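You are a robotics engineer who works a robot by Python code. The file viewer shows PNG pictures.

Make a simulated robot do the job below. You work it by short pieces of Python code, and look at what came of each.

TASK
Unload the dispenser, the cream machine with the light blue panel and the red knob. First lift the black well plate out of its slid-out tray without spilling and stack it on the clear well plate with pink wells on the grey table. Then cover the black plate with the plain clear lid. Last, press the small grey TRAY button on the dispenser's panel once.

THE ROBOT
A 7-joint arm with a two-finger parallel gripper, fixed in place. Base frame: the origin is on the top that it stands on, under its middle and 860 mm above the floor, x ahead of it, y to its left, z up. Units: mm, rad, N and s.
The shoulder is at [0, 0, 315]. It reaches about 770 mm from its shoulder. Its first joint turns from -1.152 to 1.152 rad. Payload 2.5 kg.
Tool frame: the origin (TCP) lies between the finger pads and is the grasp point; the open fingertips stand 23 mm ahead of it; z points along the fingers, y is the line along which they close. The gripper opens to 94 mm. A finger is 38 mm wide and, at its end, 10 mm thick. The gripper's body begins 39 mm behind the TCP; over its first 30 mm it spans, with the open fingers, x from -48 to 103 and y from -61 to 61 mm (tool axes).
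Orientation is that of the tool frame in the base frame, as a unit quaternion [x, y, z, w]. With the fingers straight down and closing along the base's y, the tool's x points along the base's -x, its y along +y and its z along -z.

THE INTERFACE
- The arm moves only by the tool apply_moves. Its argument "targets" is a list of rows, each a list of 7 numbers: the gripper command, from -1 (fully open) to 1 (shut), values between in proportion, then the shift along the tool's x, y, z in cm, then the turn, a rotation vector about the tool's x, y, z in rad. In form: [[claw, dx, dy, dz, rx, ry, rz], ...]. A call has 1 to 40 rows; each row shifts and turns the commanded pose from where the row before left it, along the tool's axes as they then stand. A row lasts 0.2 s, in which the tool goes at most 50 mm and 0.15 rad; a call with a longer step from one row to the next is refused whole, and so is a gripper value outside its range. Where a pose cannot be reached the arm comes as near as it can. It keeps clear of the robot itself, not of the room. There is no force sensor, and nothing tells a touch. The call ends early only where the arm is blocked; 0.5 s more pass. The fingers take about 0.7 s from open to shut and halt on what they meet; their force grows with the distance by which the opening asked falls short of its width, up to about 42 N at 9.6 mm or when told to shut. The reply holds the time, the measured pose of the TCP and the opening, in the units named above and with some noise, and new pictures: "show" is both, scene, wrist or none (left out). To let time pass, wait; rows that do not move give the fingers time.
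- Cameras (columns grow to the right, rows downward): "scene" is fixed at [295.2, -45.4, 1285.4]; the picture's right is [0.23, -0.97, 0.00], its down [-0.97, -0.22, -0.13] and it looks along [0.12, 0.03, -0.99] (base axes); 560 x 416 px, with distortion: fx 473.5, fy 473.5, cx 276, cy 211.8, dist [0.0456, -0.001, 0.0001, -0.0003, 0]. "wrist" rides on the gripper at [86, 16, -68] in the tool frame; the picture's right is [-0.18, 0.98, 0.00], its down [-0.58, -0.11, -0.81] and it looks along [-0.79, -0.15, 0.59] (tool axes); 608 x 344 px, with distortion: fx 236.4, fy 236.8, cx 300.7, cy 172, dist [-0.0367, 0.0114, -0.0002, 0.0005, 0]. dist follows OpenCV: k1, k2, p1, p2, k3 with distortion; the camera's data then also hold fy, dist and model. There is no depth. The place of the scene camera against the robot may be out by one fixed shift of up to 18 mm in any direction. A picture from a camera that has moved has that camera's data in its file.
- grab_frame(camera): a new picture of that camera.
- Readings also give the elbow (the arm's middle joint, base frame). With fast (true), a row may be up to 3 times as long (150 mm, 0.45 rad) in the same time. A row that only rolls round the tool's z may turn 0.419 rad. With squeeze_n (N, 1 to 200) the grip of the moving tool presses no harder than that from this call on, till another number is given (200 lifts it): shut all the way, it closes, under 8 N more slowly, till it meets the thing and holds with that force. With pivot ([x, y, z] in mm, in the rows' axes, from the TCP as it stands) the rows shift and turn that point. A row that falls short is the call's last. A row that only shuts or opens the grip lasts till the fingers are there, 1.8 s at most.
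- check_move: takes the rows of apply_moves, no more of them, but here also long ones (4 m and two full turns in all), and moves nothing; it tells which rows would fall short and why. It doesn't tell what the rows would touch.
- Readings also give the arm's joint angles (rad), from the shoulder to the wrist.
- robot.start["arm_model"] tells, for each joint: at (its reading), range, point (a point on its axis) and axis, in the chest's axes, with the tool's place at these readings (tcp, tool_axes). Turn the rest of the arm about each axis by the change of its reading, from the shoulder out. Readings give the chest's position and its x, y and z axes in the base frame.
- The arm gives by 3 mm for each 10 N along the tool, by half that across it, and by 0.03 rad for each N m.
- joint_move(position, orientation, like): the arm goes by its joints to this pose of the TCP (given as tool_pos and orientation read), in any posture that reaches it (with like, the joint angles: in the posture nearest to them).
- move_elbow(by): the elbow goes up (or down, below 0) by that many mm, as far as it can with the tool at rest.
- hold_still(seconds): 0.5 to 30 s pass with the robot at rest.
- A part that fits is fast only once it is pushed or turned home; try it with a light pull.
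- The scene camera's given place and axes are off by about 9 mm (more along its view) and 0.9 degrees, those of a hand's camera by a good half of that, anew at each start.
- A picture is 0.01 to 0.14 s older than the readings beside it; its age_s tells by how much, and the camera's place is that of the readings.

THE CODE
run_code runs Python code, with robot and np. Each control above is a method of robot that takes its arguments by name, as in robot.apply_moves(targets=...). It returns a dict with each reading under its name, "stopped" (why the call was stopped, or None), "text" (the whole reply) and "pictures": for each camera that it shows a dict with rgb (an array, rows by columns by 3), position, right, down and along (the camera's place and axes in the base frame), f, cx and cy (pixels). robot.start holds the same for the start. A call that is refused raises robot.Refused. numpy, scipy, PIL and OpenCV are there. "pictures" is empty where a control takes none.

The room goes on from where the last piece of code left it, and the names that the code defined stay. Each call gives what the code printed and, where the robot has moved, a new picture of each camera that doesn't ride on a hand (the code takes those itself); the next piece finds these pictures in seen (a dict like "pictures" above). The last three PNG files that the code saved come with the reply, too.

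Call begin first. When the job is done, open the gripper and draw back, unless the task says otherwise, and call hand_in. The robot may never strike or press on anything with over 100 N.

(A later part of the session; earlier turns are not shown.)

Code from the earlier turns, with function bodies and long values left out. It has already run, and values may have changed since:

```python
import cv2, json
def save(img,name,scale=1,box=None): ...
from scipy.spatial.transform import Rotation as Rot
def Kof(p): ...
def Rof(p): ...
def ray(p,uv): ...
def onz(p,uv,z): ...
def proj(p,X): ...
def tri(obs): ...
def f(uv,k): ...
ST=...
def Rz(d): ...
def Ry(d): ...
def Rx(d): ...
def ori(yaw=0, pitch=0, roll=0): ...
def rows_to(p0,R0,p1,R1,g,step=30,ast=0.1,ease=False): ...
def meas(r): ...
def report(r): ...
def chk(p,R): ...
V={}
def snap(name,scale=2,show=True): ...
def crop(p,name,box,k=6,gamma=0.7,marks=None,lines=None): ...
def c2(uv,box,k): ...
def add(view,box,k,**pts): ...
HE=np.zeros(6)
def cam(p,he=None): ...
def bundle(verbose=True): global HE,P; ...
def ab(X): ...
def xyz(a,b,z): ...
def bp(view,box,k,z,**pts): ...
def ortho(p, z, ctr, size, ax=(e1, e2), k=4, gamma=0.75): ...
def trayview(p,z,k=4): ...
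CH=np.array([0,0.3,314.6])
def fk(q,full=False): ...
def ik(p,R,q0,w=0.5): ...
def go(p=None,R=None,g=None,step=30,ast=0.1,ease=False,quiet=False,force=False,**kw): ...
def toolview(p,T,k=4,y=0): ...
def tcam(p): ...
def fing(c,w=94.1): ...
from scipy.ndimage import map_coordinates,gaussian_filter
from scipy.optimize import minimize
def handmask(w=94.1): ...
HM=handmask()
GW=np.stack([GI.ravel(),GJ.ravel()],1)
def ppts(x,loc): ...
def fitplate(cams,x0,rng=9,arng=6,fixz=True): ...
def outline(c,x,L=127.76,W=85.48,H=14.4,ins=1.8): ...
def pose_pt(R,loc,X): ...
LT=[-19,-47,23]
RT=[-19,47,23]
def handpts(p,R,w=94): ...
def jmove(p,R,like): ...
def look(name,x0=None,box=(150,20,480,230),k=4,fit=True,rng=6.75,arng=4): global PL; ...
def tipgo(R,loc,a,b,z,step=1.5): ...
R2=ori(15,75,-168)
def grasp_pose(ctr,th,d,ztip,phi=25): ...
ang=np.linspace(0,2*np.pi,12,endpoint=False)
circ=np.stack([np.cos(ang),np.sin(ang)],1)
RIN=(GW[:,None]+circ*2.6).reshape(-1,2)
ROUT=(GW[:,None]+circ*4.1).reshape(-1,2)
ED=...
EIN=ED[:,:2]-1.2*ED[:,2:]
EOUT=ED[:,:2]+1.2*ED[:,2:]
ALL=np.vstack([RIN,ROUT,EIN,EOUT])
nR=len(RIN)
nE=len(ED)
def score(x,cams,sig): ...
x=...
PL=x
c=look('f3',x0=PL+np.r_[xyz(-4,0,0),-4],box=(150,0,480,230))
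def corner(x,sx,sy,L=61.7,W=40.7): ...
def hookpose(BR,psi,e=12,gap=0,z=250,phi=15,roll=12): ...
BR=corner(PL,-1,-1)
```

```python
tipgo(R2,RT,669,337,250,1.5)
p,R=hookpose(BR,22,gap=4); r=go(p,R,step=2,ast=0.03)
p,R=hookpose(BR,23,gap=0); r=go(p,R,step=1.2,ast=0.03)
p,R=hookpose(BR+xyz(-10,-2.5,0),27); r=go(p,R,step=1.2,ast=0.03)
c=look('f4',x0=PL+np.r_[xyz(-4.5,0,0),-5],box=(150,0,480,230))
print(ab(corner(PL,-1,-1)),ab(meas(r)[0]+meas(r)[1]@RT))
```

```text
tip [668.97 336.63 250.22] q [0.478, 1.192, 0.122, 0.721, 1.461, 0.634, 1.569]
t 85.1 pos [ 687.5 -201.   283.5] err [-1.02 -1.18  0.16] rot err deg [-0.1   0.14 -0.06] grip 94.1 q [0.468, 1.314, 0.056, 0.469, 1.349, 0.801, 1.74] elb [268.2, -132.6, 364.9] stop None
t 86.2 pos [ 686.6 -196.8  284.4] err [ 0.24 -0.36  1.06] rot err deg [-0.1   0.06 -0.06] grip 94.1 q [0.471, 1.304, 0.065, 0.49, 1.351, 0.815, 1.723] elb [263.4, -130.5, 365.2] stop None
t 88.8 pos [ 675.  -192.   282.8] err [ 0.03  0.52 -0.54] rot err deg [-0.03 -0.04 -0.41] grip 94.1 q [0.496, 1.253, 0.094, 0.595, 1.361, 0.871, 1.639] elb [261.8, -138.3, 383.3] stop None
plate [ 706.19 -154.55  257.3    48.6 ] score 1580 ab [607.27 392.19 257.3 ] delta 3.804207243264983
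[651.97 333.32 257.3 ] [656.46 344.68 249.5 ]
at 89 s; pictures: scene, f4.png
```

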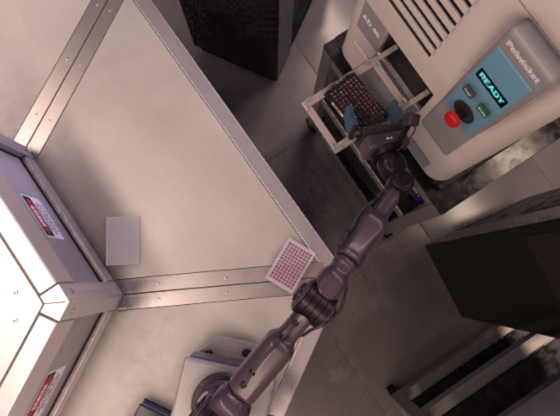

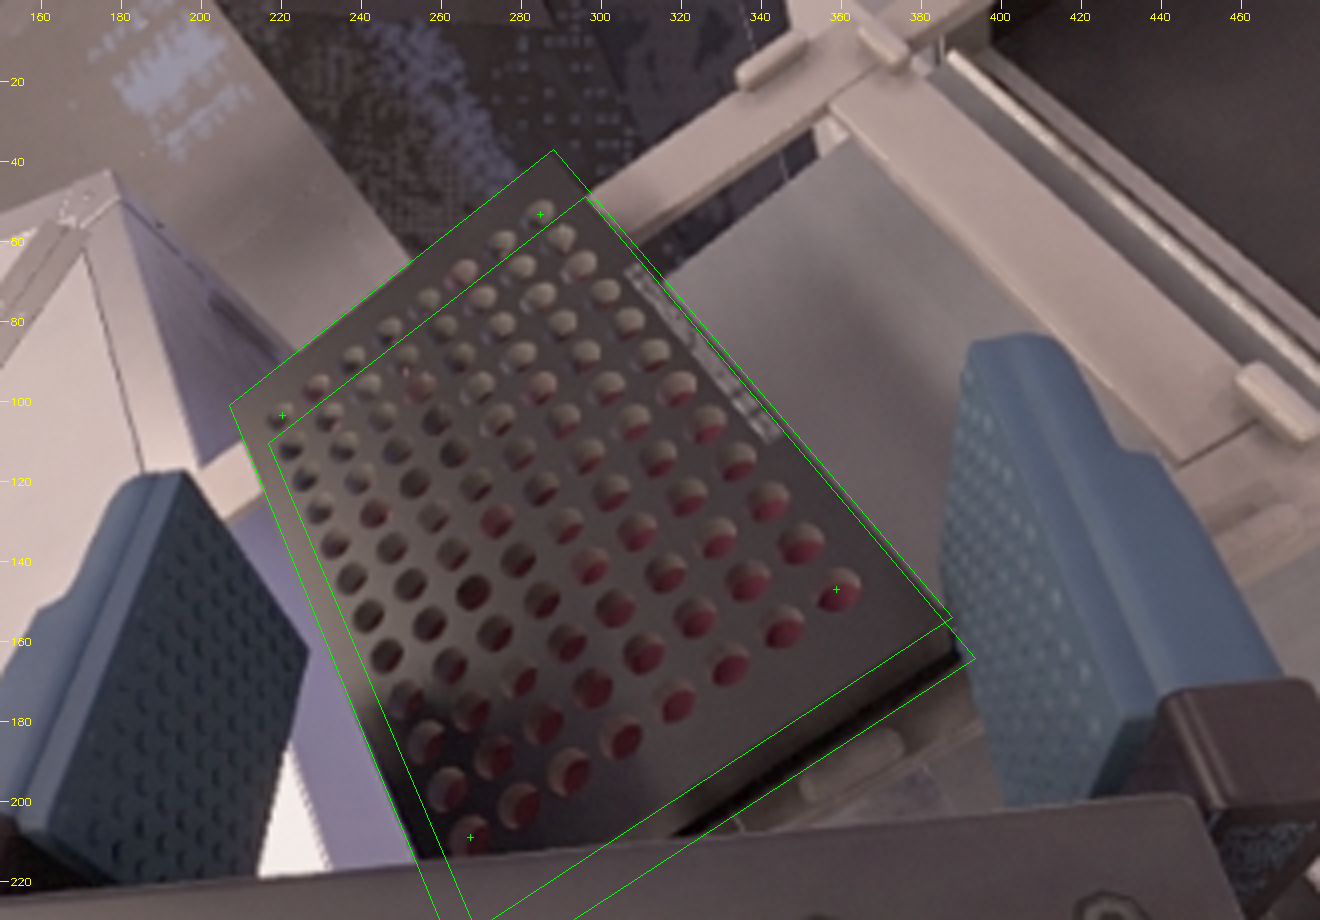

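```python
BR=corner(PL,-1,-1)
def inplate(x,X): return (np.array(X)-x[:3])@Rz(x[3])
for psi in (28,30,32):
    for e in (8,11):
        p,R=hookpose(BR,psi,e=e,gap=0.8,roll=0,phi=13)
        print(psi,e,round(np.linalg.norm(p-171*R[:,2]-CH),1),'left tip in plate frame',inplate(PL,p+R@LT))
p,R=hookpose(BR,30,e=10,gap=0.8,roll=0,phi=13); handpts(p,R)
```

```text
28 8 584.4 left tip in plate frame [-21.41  43.72  -7.3 ]
28 11 586.1 left tip in plate frame [-18.61  42.67  -7.3 ]
30 8 588.7 left tip in plate frame [-24.38  45.08  -7.3 ]
30 11 590.3 left tip in plate frame [-21.54  44.12  -7.3 ]
32 8 593.2 left tip in plate frame [-27.4   46.33  -7.3 ]
32 11 594.6 left tip in plate frame [-24.53  45.47  -7.3 ]
   Ltip [564.42 366.8  250.  ]
   Lout [554.75 369.35 250.  ]
   Rtip [655.3  342.79 250.  ]
   Rout [664.97 340.23 250.  ]
   Lblk [539.13 325.88 259.6 ]
   Rblk [657.08 294.72 259.6 ]
   bodyL [545.63 307.42 256.15]
   bodyR [642.31 281.87 256.15]
   bumpL [570.69 284.82 238.16]
   bumpR [609.36 274.61 238.16]
at 89 s; pictures: none, as the robot has not moved
```

```python
p,R=hookpose(BR,31.5,e=10,gap=1.2,roll=7,phi=13,z=250.5); r=go(p,R,step=2,ast=0.03)
p,R=hookpose(BR,31.5,e=10,gap=1.8,roll=0,phi=13,z=250.5); r=go(p,R,step=2,ast=0.02)
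c=look('f5',box=(150,0,480,230))
pm,Rm=meas(r); print(inplate(PL,pm+Rm@LT),inplate(PL,pm+Rm@RT))
```

```text
t 90.1 pos [ 666.1 -193.7  281.5] err [-1.41  0.87  1.87] rot err deg [ 0.03  0.34 -0.2 ] grip 94.1 q [0.52, 1.319, 0.108, 0.494, 1.342, 0.984, 1.559] elb [259.2, -145.6, 362.8] stop None
t 92.0 pos [ 664.8 -194.9  274.4] err [-0.56 -1.44  0.21] rot err deg [-0.19 -0.06  0.08] grip 94.1 q [0.527, 1.307, 0.127, 0.536, 1.347, 0.976, 1.395] elb [257.6, -144.0, 368.1] stop None
plate [ 707.16 -154.97  257.3    48.97] score 1836 ab [608.25 392.58 257.3 ] delta 4.168009003135801
[-26.61  45.1   -6.76] [-54.71 -44.6   -6.44]
at 92 s; pictures: scene, f5.png
```

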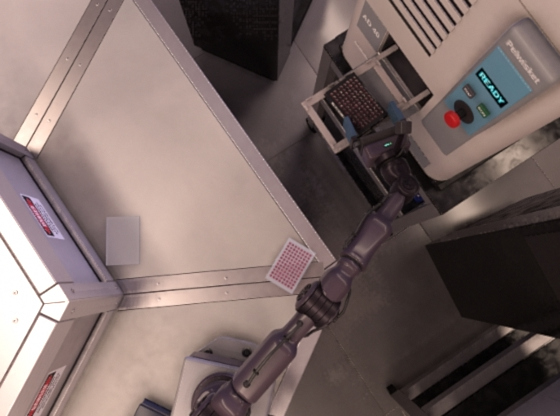

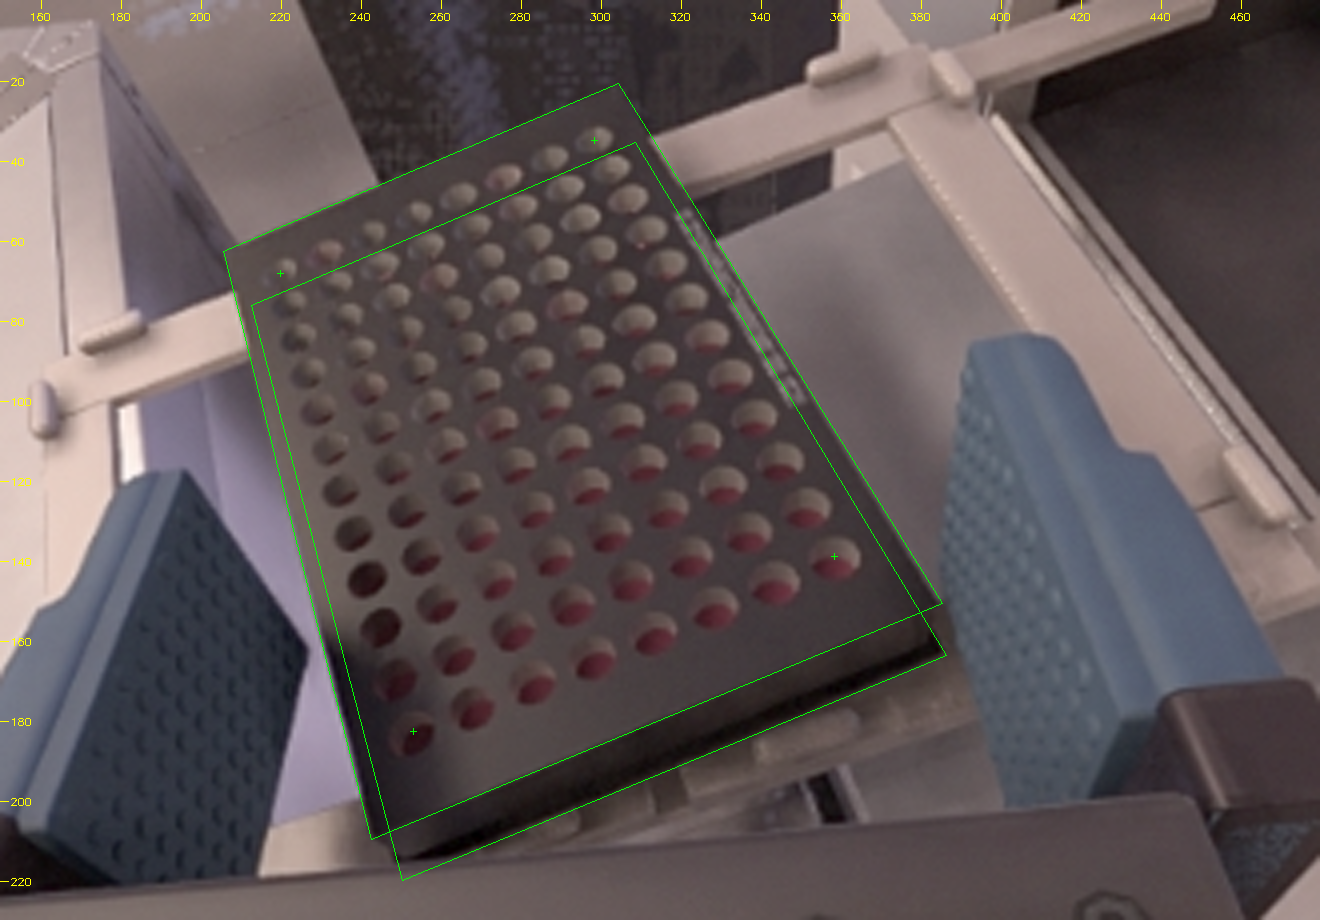

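```python
r=go(ST['p']+Rz(31.5)[:,0]*2.5+[0,0,-1.2],step=1.2)
def grip(g,n=4,**kw):
    r=robot.apply_moves(targets=[[g,0,0,0,0,0,0]]*n,**kw); ST['g']=g; ST['last']=r; report(r); return r
r=grip(1,squeeze_n=6)
c=look('f6',box=(150,0,480,230))
pm,Rm=meas(r); w=r['grip_width']; print(inplate(PL,pm+Rm@[-19,-w/2,23]),inplate(PL,pm+Rm@[-19,w/2,23]))
```

```text
t 92.7 pos [ 665.8 -191.   272.8] err [-1.69  1.16 -0.19] rot err deg [-0.16  0.03 -0.19] grip 94.1 q [0.522, 1.318, 0.126, 0.52, 1.346, 0.974, 1.403] elb [258.3, -145.3, 363.8] stop None
t 94.4 pos [ 665.8 -190.8  272.7] err [-1.69  1.36 -0.29] rot err deg [-0.12 -0.04 -0.01] grip 81.1 q [0.522, 1.318, 0.126, 0.518, 1.346, 0.974, 1.403] elb [259.9, -147.0, 365.0] stop None
plate [ 706.61 -150.7   257.3    43.94] score -42 ab [604.84 395.2  257.3 ] delta -0.8633371674278152
[-30.78  35.09  -8.38] [-48.26 -44.11  -8.21]
at 94 s; pictures: scene, f6.png
```

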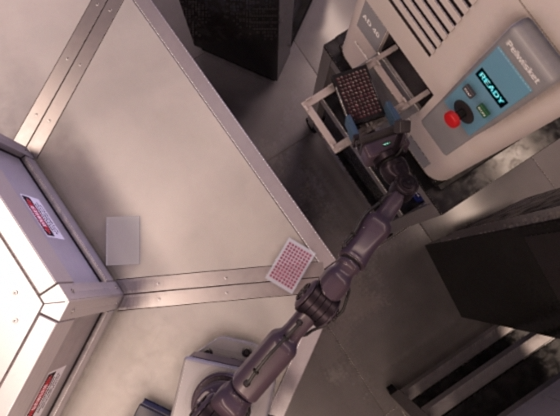

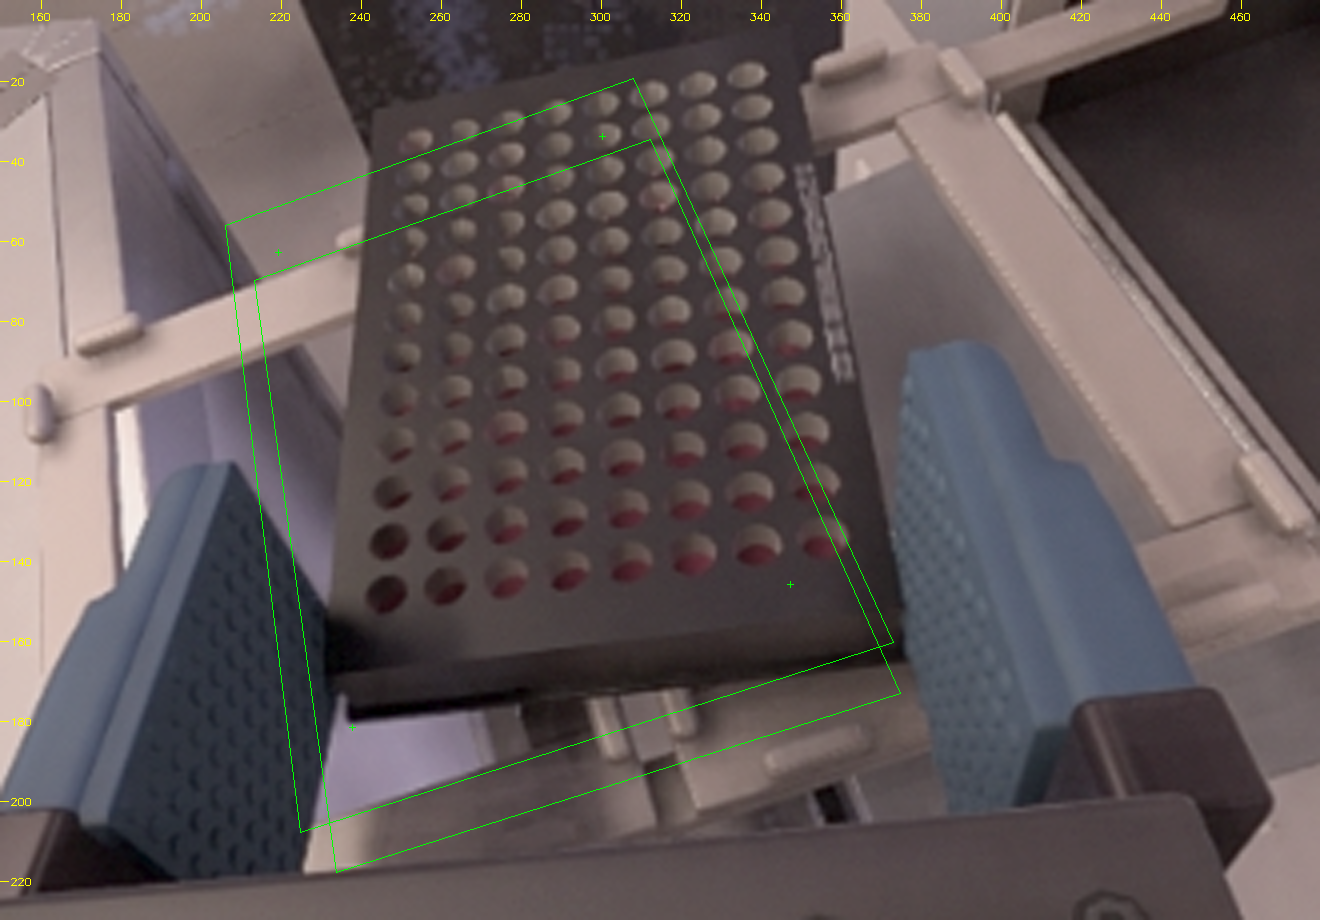

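```python
def fmask(c,w):
    m=np.zeros((344,608),np.uint8)
    cv2.fillPoly(m,[np.array([[100,344],[112,280],[135,220],[448,194],[478,270],[505,344]])],1)
    for s in (-1,1):
        pts=np.array([[x,s*(w/2+t),z] for x in(-19,19) for t,z in ((0,23),(10,23),(16,0),(16,-38),(0,-38))])
        u=proj(c,c['tp']+pts@c['tR'].T); cv2.fillConvexPoly(m,cv2.convexHull(u.astype(np.int32)),1)
    return cv2.dilate(m,np.ones((5,5),np.uint8))
def fit6(c,x0,idx=(0,1,2,3,4,5)):
    x=np.r_[x0,np.zeros(6-len(x0))]; idx=list(idx); cams=c if isinstance(c,list) else [c]
    for it in range(2):
        def fn(v):
            y=x.copy(); y[idx]=v; return -score(y,cams,0.5)
        so=minimize(fn,x[idx],method='Nelder-Mead',options=dict(initial_simplex=np.vstack([x[idx],x[idx]+np.eye(len(idx))*0.8]),xatol=0.02,fatol=0.2,maxiter=1500)); x[idx]=so.x
    return x,-so.fun
def look(name,x0=None,box=(150,0,480,230),k=4,rng=6.75,arng=4,new=True,full=True):
    global PL,PL6
    if new: snap(name,show=False); V[name]['w']=ST['last']['grip_width']
    c=cam(V[name]); c['mask']=fmask(c,V[name]['w'])
    x=PL if x0 is None else x0
    x,sc=fitplate([c],x[:4],rng=rng,arng=arng); print('plate',x,'score',round(sc),'ab',ab(x[:3]),'delta',x[3]-44.8); PL=x
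    if full:
        x,sc=fit6(c,x); PL6=x; print('  6dof',x,round(sc),' in tool',(x[:3]-c['tp'])@c['tR'])
    crop(c,name,box,k,lines=outline(c,x),marks=proj(c,ppts(x,GW[[0,7,88,95]])))
    return c
V['f6']['w']=81.1
tipm=pm+Rm@[-19,0,23]
c=look('f6',x0=np.r_[(tipm+Rz(31.5)[:,0]*50)[:2],257.3,31.5],new=False,rng=9,arng=2)
print(inplate(PL,pm+Rm@[-19,-w/2,23]),inplate(PL,pm+Rm@[-19,w/2,23]))
```

```text
plate [ 727.39 -156.32  257.3    31.23] score 1824 ab [623.47 405.99 257.3 ] delta -13.573269424589277
  6dof [ 727.36 -156.36  257.37   31.25    0.09    0.05] 1828  in tool [ 0.95  2.76 72.12]
[-52.61  43.03  -8.38] [-52.23 -38.07  -8.21]
at 94 s; pictures: f6.png
```

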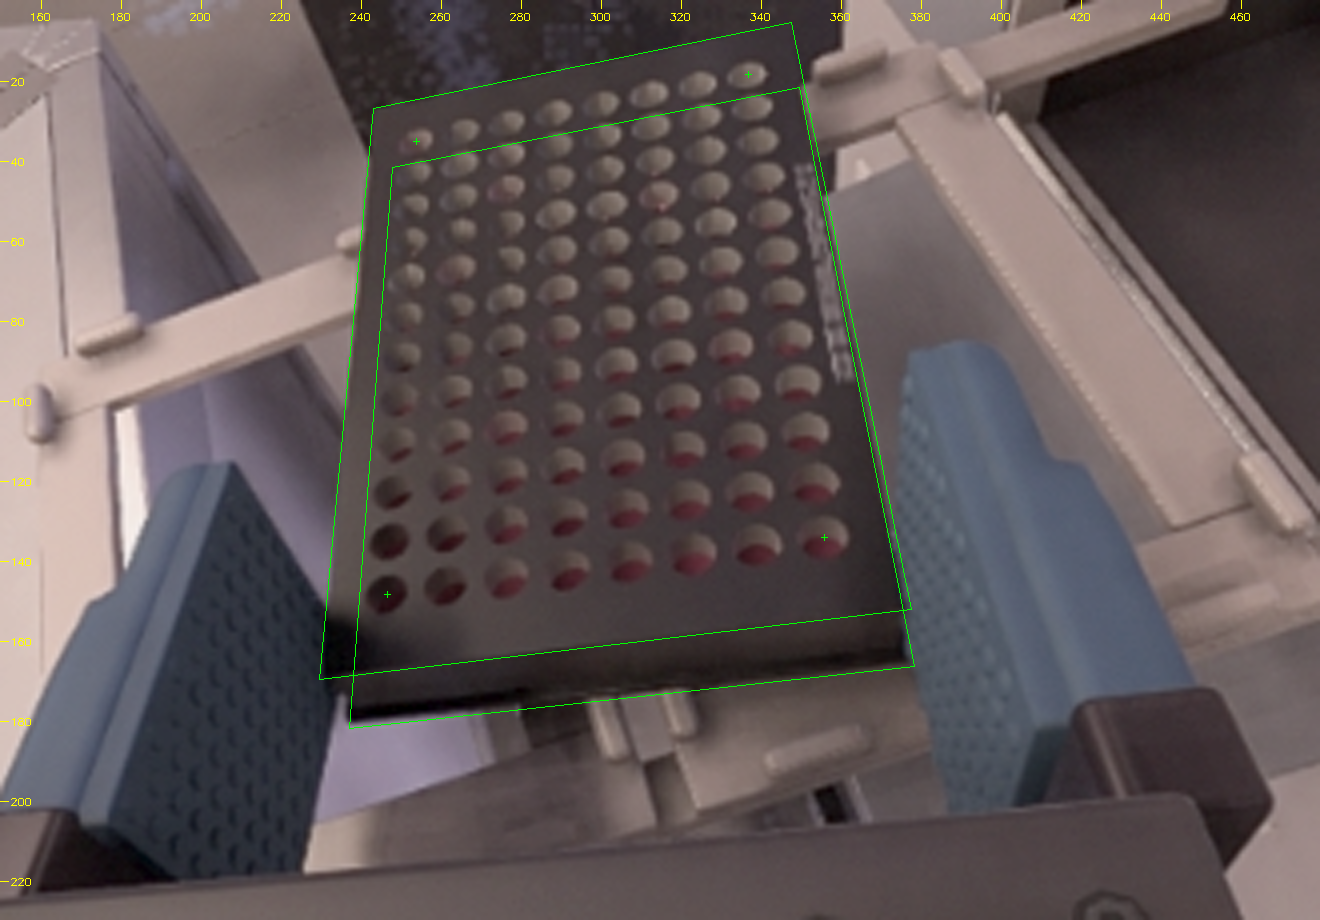

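```python
def carry(x0,x1,dz=0):
    # command that takes a held thing from planar pose x0 to x1
    Rd=Rz(x1[3]-x0[3]); c0=np.r_[x0[:2],0]; c1=np.r_[x1[:2],0]
    return Rd@(ST['p']-c0)+c1+[0,0,dz],Rd@ST['R']
c=cam(V['f6']); crop(c,'c1',(150,60,480,230),4,lines=fing(c,81.1))
tgt=np.r_[xyz(609.5,389,0)[:2],257.3,27]
p,R=carry(PL,tgt,0.3); r=go(p,R,step=1.5,ast=0.01)
c=look('f7',x0=tgt,rng=4.5,arng=2)
```

```text
t 98.0 pos [ 643.4 -189.   273.7] err [0.28 0.7  0.41] rot err deg [ 0.02  0.46 -0.12] grip 81.1 q [0.553, 1.119, 0.14, 0.918, 1.508, 0.878, 1.168] elb [244.3, -146.0, 424.0] stop None
plate [ 707.86 -157.28  257.3    26.84] score 1650 ab [610.39 391.45 257.3 ] delta -17.961452951038183
  6dof [ 706.54 -158.11  258.76   27.11    0.02    0.27] 1984  in tool [ 1.76  1.39 71.83]
at 98 s; pictures: scene, c1.png, f7.png
```

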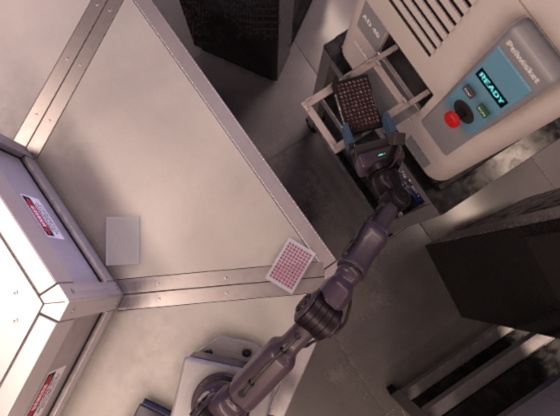

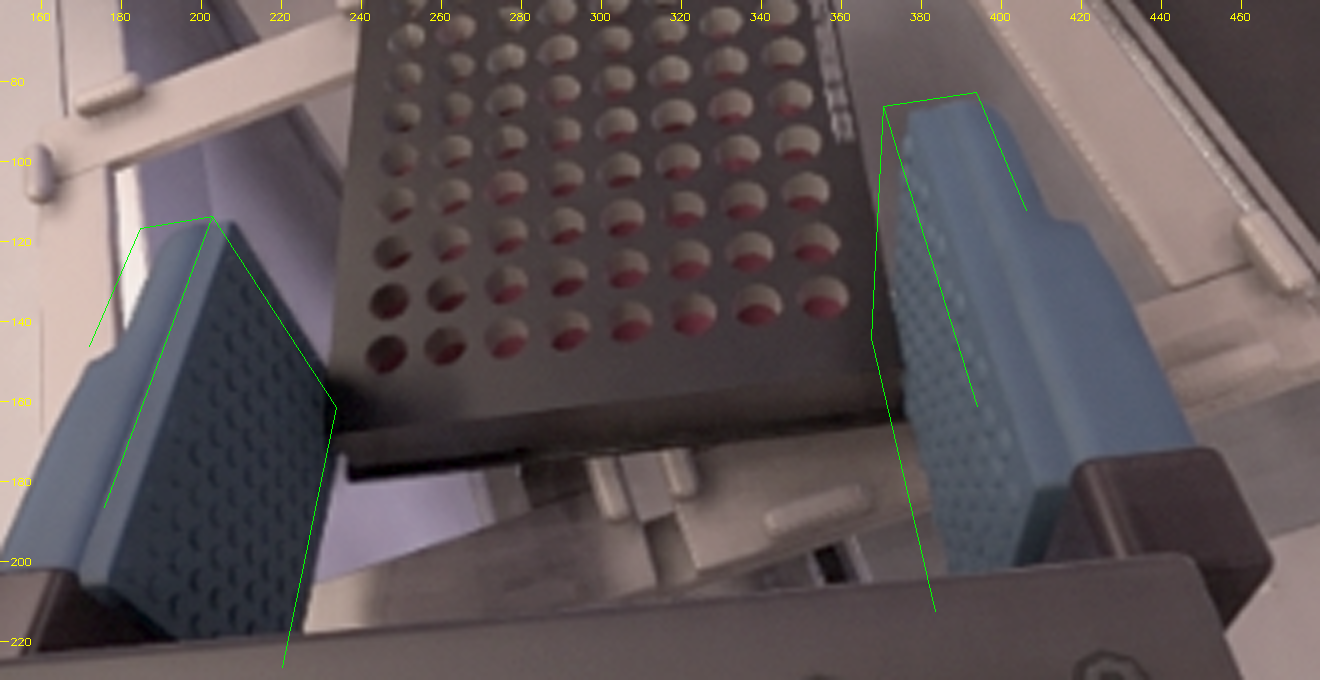

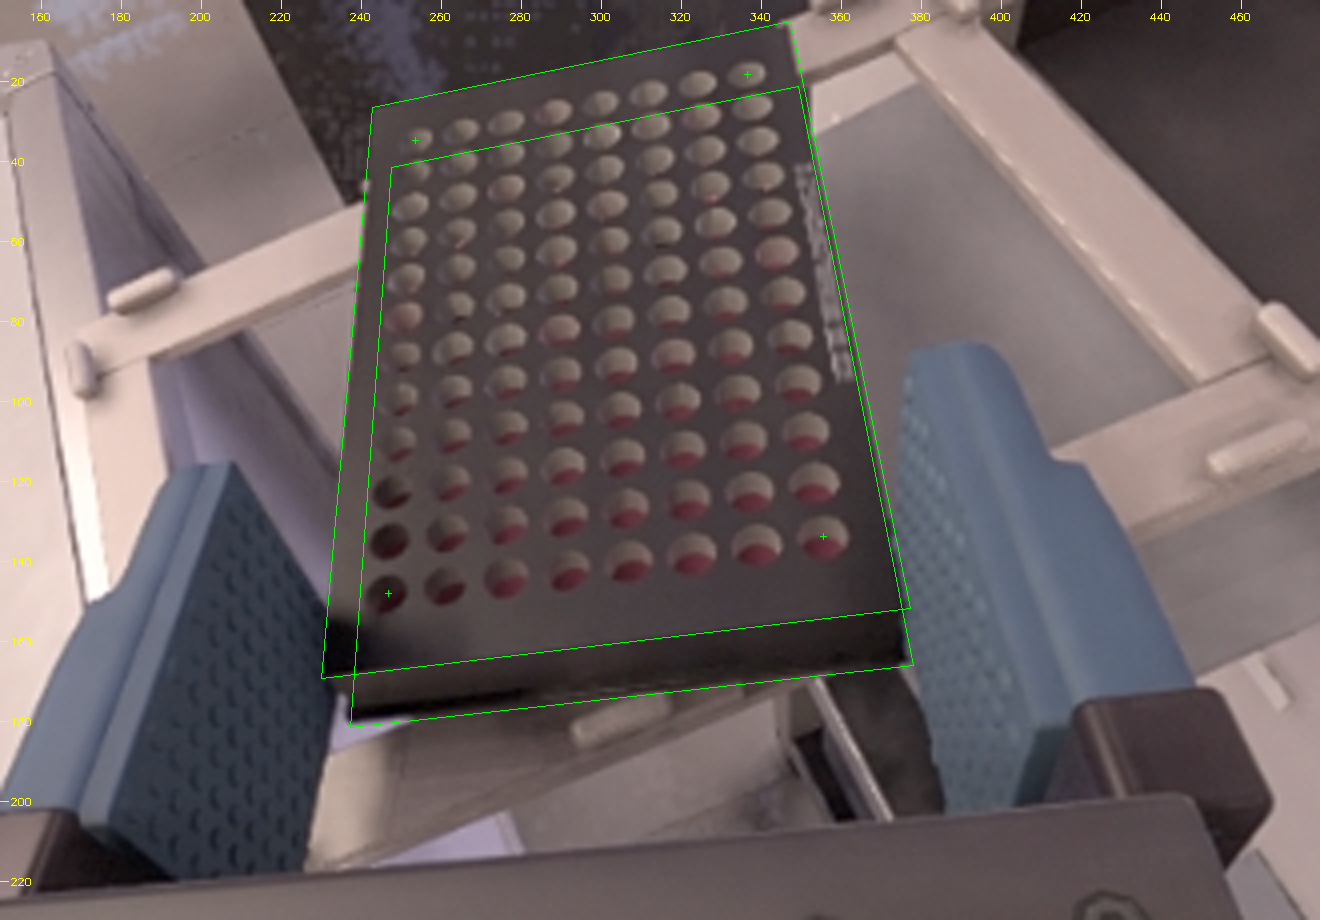

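```python
ts=[];rs=[]
for n,p in V.items():
    u,_,vt=np.linalg.svd(Rof(p)); Rc=u@vt
    t=(np.array(p['position'])-p['tp'])@p['tR']; Rr=p['tR'].T@Rc; ts.append(t); rs.append(Rr)
Rm_=Rot.from_matrix(rs).mean().as_matrix()
for n,t,Rr in zip(V,ts,rs): print(n,t,np.degrees(Rot.from_matrix(Rr@Rm_.T).as_rotvec()))
print(np.median(ts,0),Rm_.T)
for i in range(3):
    g=robot.grab_frame(camera='wrist')['pictures']['wrist']; print(g['position'],g['along']*100)
for i in range(3):
    r=robot.hold_still(seconds=0.5); g=robot.grab_frame(camera='wrist')['pictures']['wrist']; print(r['tool_pos'],r['orientation'],g['position'],ST['p'])
```

```text
w0 [ 86.44  16.04 -68.2 ] [ 0.13 -0.07 -0.03]
a1 [ 85.74  15.22 -67.75] [-0.21 -0.01  0.03]
a2 [ 86.17  15.83 -66.7 ] [ 0.03 -0.06  0.  ]
a3 [ 85.69  15.32 -67.58] [ 0.09 -0.07 -0.03]
b1 [ 83.55  16.79 -68.04] [-0.09 -0.02  0.07]
b2 [ 83.68  17.19 -67.96] [-0.09 -0.11  0.02]
b3 [ 84.    16.73 -67.71] [-0.04 -0.06  0.05]
b4 [ 85.07  17.2  -66.45] [-0.02  0.03 -0.03]
d1 [ 85.96  16.21 -67.75] [-0.02  0.05  0.05]
d2 [ 82.81  17.64 -70.46] [ 0.05 -0.05  0.03]
p1 [ 84.82  15.33 -67.21] [ 0.02 -0.04 -0.16]
p2 [ 84.19  15.62 -69.  ] [-0.08  0.24 -0.03]
p3 [ 85.38  15.58 -68.13] [-0.04  0.   -0.05]
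l1 [ 85.19  15.74 -68.38] [ 0.03 -0.08  0.02]
l2 [ 87.86  15.88 -68.33] [ 0.   -0.15 -0.07]
l3 [ 85.4   16.63 -68.12] [0.05 0.1  0.  ]
e1 [ 84.39  16.83 -68.34] [ 0.25  0.07 -0.1 ]
e2 [ 84.72  15.91 -68.3 ] [-0.08  0.16  0.03]
e3 [ 84.18  15.94 -67.21] [ 0.02 -0.06  0.01]
e4 [ 85.37  16.43 -68.43] [-0.06 -0.04 -0.05]
e5 [ 85.16  16.92 -67.74] [ 0.11 -0.04 -0.06]
e6 [ 83.76  17.88 -67.31] [ 0.08 -0.08  0.16]
f1 [ 84.7   15.16 -68.72] [ 0.01 -0.02  0.  ]
f2 [ 85.84  16.7  -69.69] [-0.06  0.03  0.03]
f3 [ 85.43  16.12 -67.93] [-0.02 -0.03 -0.03]
f4 [ 84.64  15.85 -69.98] [-0.05 -0.02  0.12]
f5 [ 85.27  16.32 -68.53] [-0.07  0.15  0.15]
f6 [ 85.28  18.42 -68.62] [-0.01 -0.03  0.02]
f7 [ 85.87  17.09 -69.65] [ 0.07  0.18 -0.16]
[ 85.19  16.21 -68.13] [[-0.18  0.98  0.  ]
 [-0.58 -0.11 -0.81]
 [-0.79 -0.15  0.59]]
[ 608.8 -226.4  373.3] [ 28.15  31.37 -90.68]
[ 608.8 -226.4  373.3] [ 28.15  31.37 -90.68]
[ 608.8 -226.4  373.3] [ 28.15  31.37 -90.68]
[643.4, -189.1, 273.7] [0.762, 0.184, 0.603, -0.148] [ 608.8 -226.6  373.3] [ 643.12 -189.7   273.29]
[643.4, -189.1, 273.7] [0.762, 0.183, 0.603, -0.147] [ 608.8 -226.5  373.3] [ 643.12 -189.7   273.29]
[643.5, -189.0, 273.7] [0.762, 0.183, 0.603, -0.147] [ 608.8 -226.5  373.2] [ 643.12 -189.7   273.29]
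at 100 s; pictures: scene
```

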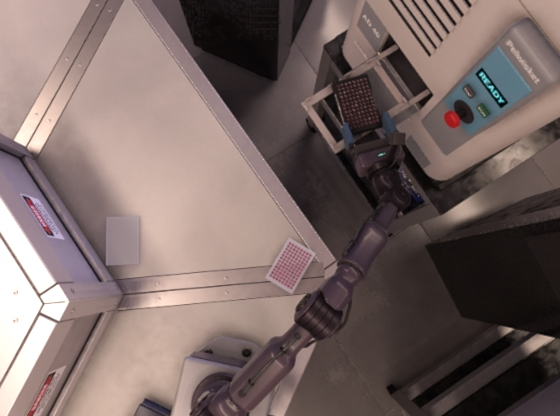

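```python
TC=np.array([85.6,16.2,-68.0]); RC=Rm_.copy()
def cam(p,he=None):
    he=HE if he is None else he
    if 'tR' not in p: return p
    if 'fp' not in p:
        u,_,vt=np.linalg.svd(Rof(p)); Rt=u@vt@RC.T
        Rf=Rot.from_matrix([Rt,Rt,p['tR']]).mean().as_matrix()
        ps=[p['tp'],np.array(p['position'])-Rt@TC]
        if 'cp' in p and np.linalg.norm(p['cp']-p['tp'])<4: ps.append(p['cp'])
        p['fp'],p['fR']=np.mean(ps,0),Rf
    q=dict(p); q['tp'],q['tR']=p['fp'],p['fR']
    q['position']=p['fp']+p['fR']@(TC+he[:3])
    q['right'],q['down'],q['along']=(p['fR']@RC@Rot.from_rotvec(he[3:]).as_matrix()).T
    return q
def snap(name,scale=2,show=True):
    r=robot.grab_frame(camera='wrist'); p=r['pictures']['wrist']; V[name]=p
    p['tp'],p['tR']=meas(ST['last']); p['cp']=ST['p'].copy(); p['w']=ST['last']['grip_width']
    if show: save(p['rgb'],name+'.png',scale)
    return p
HE0=HE.copy(); cs=bundle(False); print(P['A1'],P['H12'],P['btn'],P['kNRt'],P['dFRb'])
r=go(ST['p']+[0,0,-0.4],step=1)
r=grip(-1,n=4,squeeze_n=6)
c=look('g1',rng=2.25,arng=0)
```

```text
HE [-0.32  2.36 -1.12] [0.39 0.17 0.15] sd [0.93 0.55 1.05] [0.1  0.09 0.14] rms 0.6257637732804365
[ 773.98 -118.66  257.84] [ 668.99 -171.21  258.07] [ 698.74 -334.08  433.33] [ 259.26 -111.4    14.12] [373.95 332.95  -0.05]
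t 99.8 pos [ 643.5 -189.   273.7] err [0.38 0.7  0.81] rot err deg [ 0.06  0.3  -0.11] grip 81.1 q [0.553, 1.121, 0.14, 0.918, 1.51, 0.878, 1.168] elb [241.9, -144.8, 420.6] stop None
t 101.0 pos [ 642.2 -189.5  273.4] err [-0.92  0.2   0.51] rot err deg [0.07 0.05 0.12] grip 93.9 q [0.557, 1.122, 0.143, 0.918, 1.513, 0.88, 1.157] elb [241.9, -145.1, 416.9] stop None
plate [ 707.43 -155.95  257.3    27.16] score 2120 ab [609.14 392.08 257.3 ] delta -17.64105987563838
  6dof [ 706.64 -156.53  258.23   27.2     0.23    0.03] 2161  in tool [ 1.48 -0.16 73.31]
at 101 s; pictures: scene, g1.png
```

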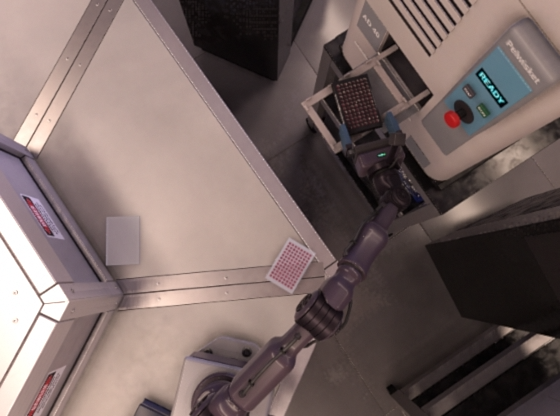

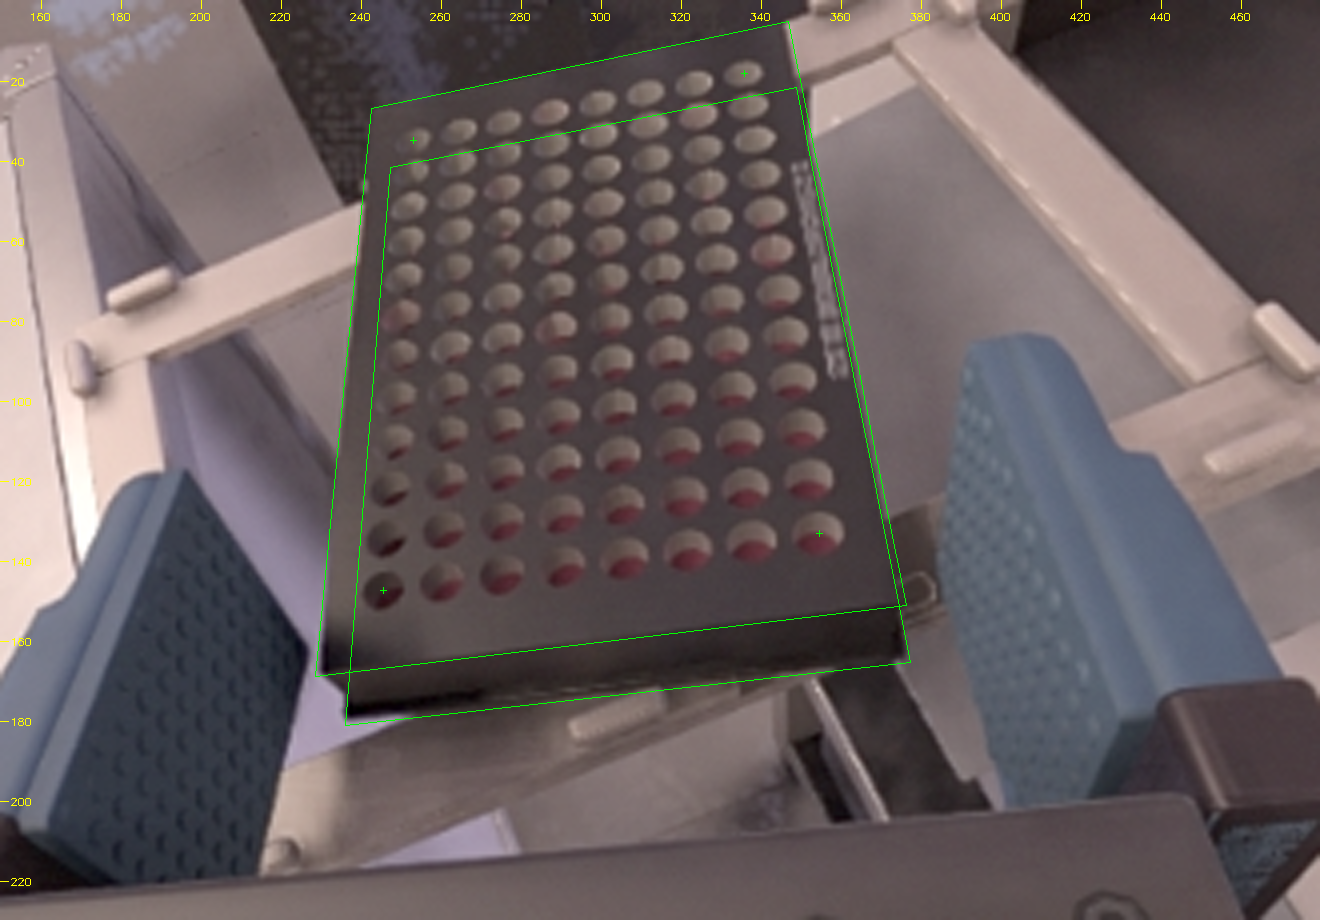

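```python
for d in (14,18,22): 
    p,R=grasp_pose(PL6,27.2,d,248); print(d,np.linalg.norm(p-171*R[:,2]-CH))
p,R=grasp_pose(PL6,27.2,45,250.5,22); r=go(p,R,step=4,ast=0.03)
p,R=grasp_pose(PL6,27.2,18,248.5,25); handpts(p,R); r=go(p,R,step=3,ast=0.02)
c=look('g2',rng=2.25,arng=0)
pm,Rm=c['tp'],c['tR']; print(inplate(PL6,pm+Rm@LT),inplate(PL6,pm+Rm@RT))
```

```text
14 596.3191538607732
18 593.8117576385968
22 591.3207875243778
t 102.8 pos [ 653.1 -183.3  278.4] err [-0.88  0.29  1.67] rot err deg [ 0.09 -0.18  0.03] grip 93.9 q [0.471, 1.122, 0.019, 0.805, 1.346, 0.867, 1.419] elb [250.7, -128.1, 420.5] stop None
   Ltip [558.75 388.17 248.5 ]
   Lout [549.22 391.19 248.5 ]
   Rtip [648.35 359.75 248.5 ]
   Rout [657.88 356.72 248.5 ]
   Lblk [532.4  351.4  267.46]
   Rblk [648.68 314.51 267.46]
   bodyL [537.88 332.29 267.45]
   bodyR [633.19 302.06 267.45]
   bumpL [560.77 305.26 253.07]
   bumpR [598.9  293.16 253.07]
t 105.3 pos [ 679.9 -169.7  276.6] err [0.67 0.91 1.16] rot err deg [ 0.35  0.12 -0.21] grip 93.9 q [0.4, 1.248, -0.066, 0.534, 1.243, 0.885, 1.66] elb [268.6, -117.2, 384.8] stop None
plate [ 706.94 -157.52  257.3    27.2 ] score 1766 ab [609.9  390.63 257.3 ] delta -17.603334168356973
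  6dof [ 706.82 -157.62  257.68   27.14    0.01   -0.28] 1776  in tool [-4.02  1.4  34.8 ]
[-16.92  48.48  -8.34] [-17.11 -45.52  -8.86]
at 105 s; pictures: scene, g2.png
```

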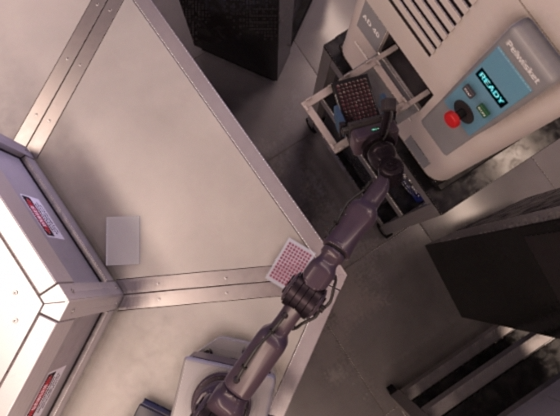

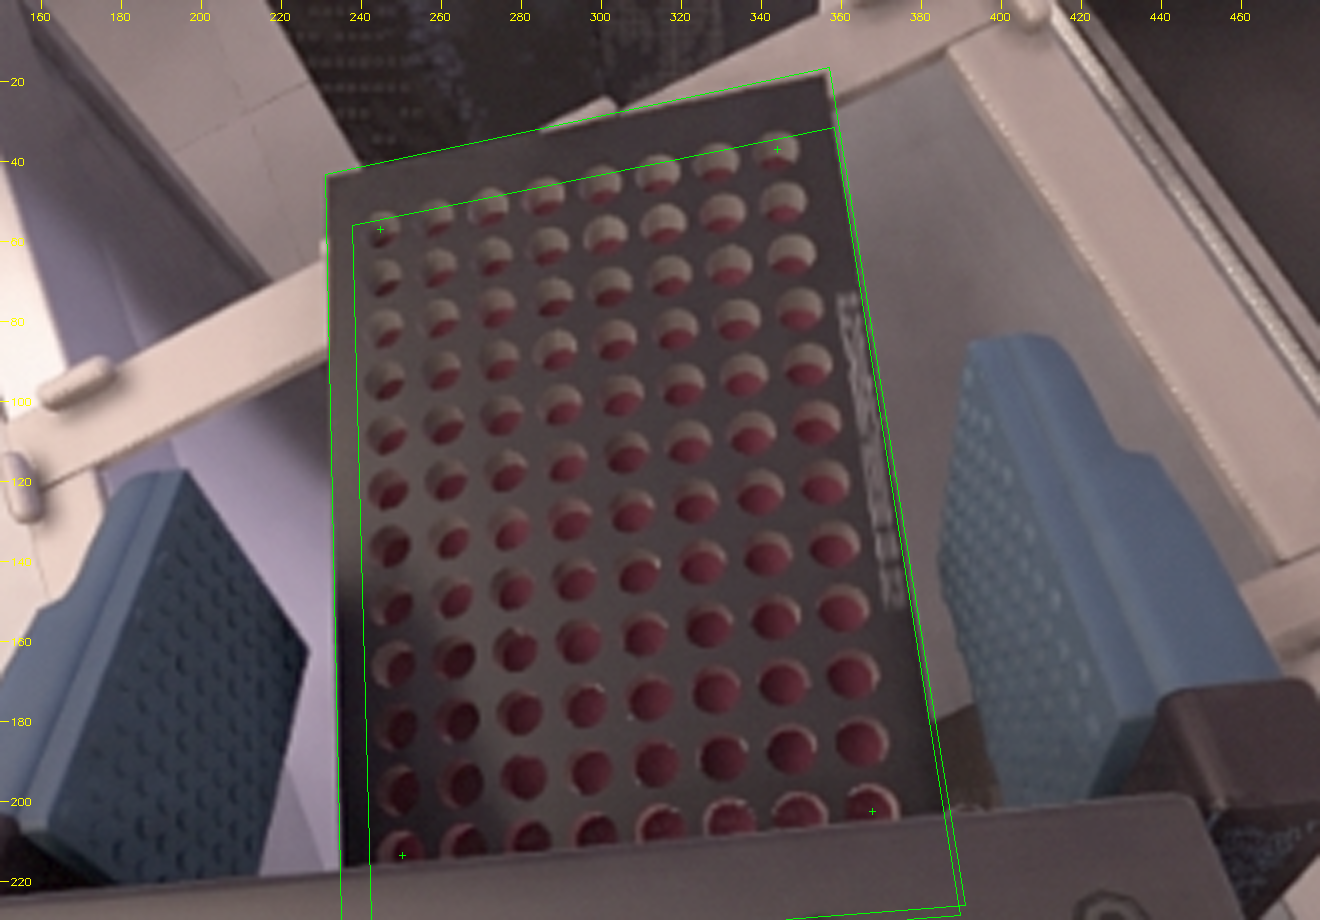

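```python
r=go(ST['p']+Rz(27.2)@[2,-1.3,-2.0],step=1.5)
r=grip(1,squeeze_n=6)
r=grip(1,squeeze_n=25)
c=look('g3',rng=2.25,arng=0)
pm,Rm=c['tp'],c['tR']; print(inplate(PL6,pm+Rm@[-19,0,23]))
r=go(ST['p']+[0,0,6],step=1.5)
c=look('g4',x0=PL6[:4]+[0,0,6,0],rng=2.25,arng=0)
pm,Rm=c['tp'],c['tR']; print(inplate(PL6,pm+Rm@[-19,0,23]))
```

```text
t 106.1 pos [ 680.9 -168.6  274.1] err [-0.7   2.26  0.66] rot err deg [ 0.25  0.1  -0.27] grip 93.9 q [0.4, 1.272, -0.072, 0.494, 1.234, 0.89, 1.681] elb [270.8, -114.8, 378.0] stop None
t 107.6 pos [ 680.9 -168.6  274. ] err [-0.7   2.26  0.56] rot err deg [ 0.33  0.18 -0.24] grip 85.1 q [0.4, 1.272, -0.072, 0.492, 1.234, 0.892, 1.682] elb [270.8, -114.8, 378.0] stop None
t 108.5 pos [ 680.9 -168.6  274. ] err [-0.7   2.26  0.56] rot err deg [ 0.33  0.18 -0.24] grip 84.5 q [0.4, 1.272, -0.072, 0.492, 1.234, 0.892, 1.682] elb [270.8, -114.8, 378.0] stop None
plate [ 706.59 -157.25  257.3    27.28] score 1636 ab [609.47 390.57 257.3 ] delta -17.522502079517523
  6dof [ 706.62 -157.19  257.15   27.27   -0.05    0.07] 1636  in tool [-2.89  0.06 32.71]
[-15.6    0.2  -10.51]
t 109.6 pos [ 681.4 -171.7  280. ] err [-0.2  -0.84  0.56] rot err deg [ 0.33  0.18 -0.24] grip 84.5 q [0.398, 1.267, -0.077, 0.485, 1.229, 0.897, 1.698] elb [271.9, -115.1, 380.8] stop None
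plate [ 706.72 -158.43  263.15   27.28] score 1616 ab [610.4  389.83 263.15] delta -17.52052640334327
  6dof [ 706.69 -158.48  263.28   27.32    0.09    0.05] 1618  in tool [-2.84  0.05 32.65]
[-15.57   0.21 -10.57]
at 110 s; pictures: scene, g3.png, g4.png
```

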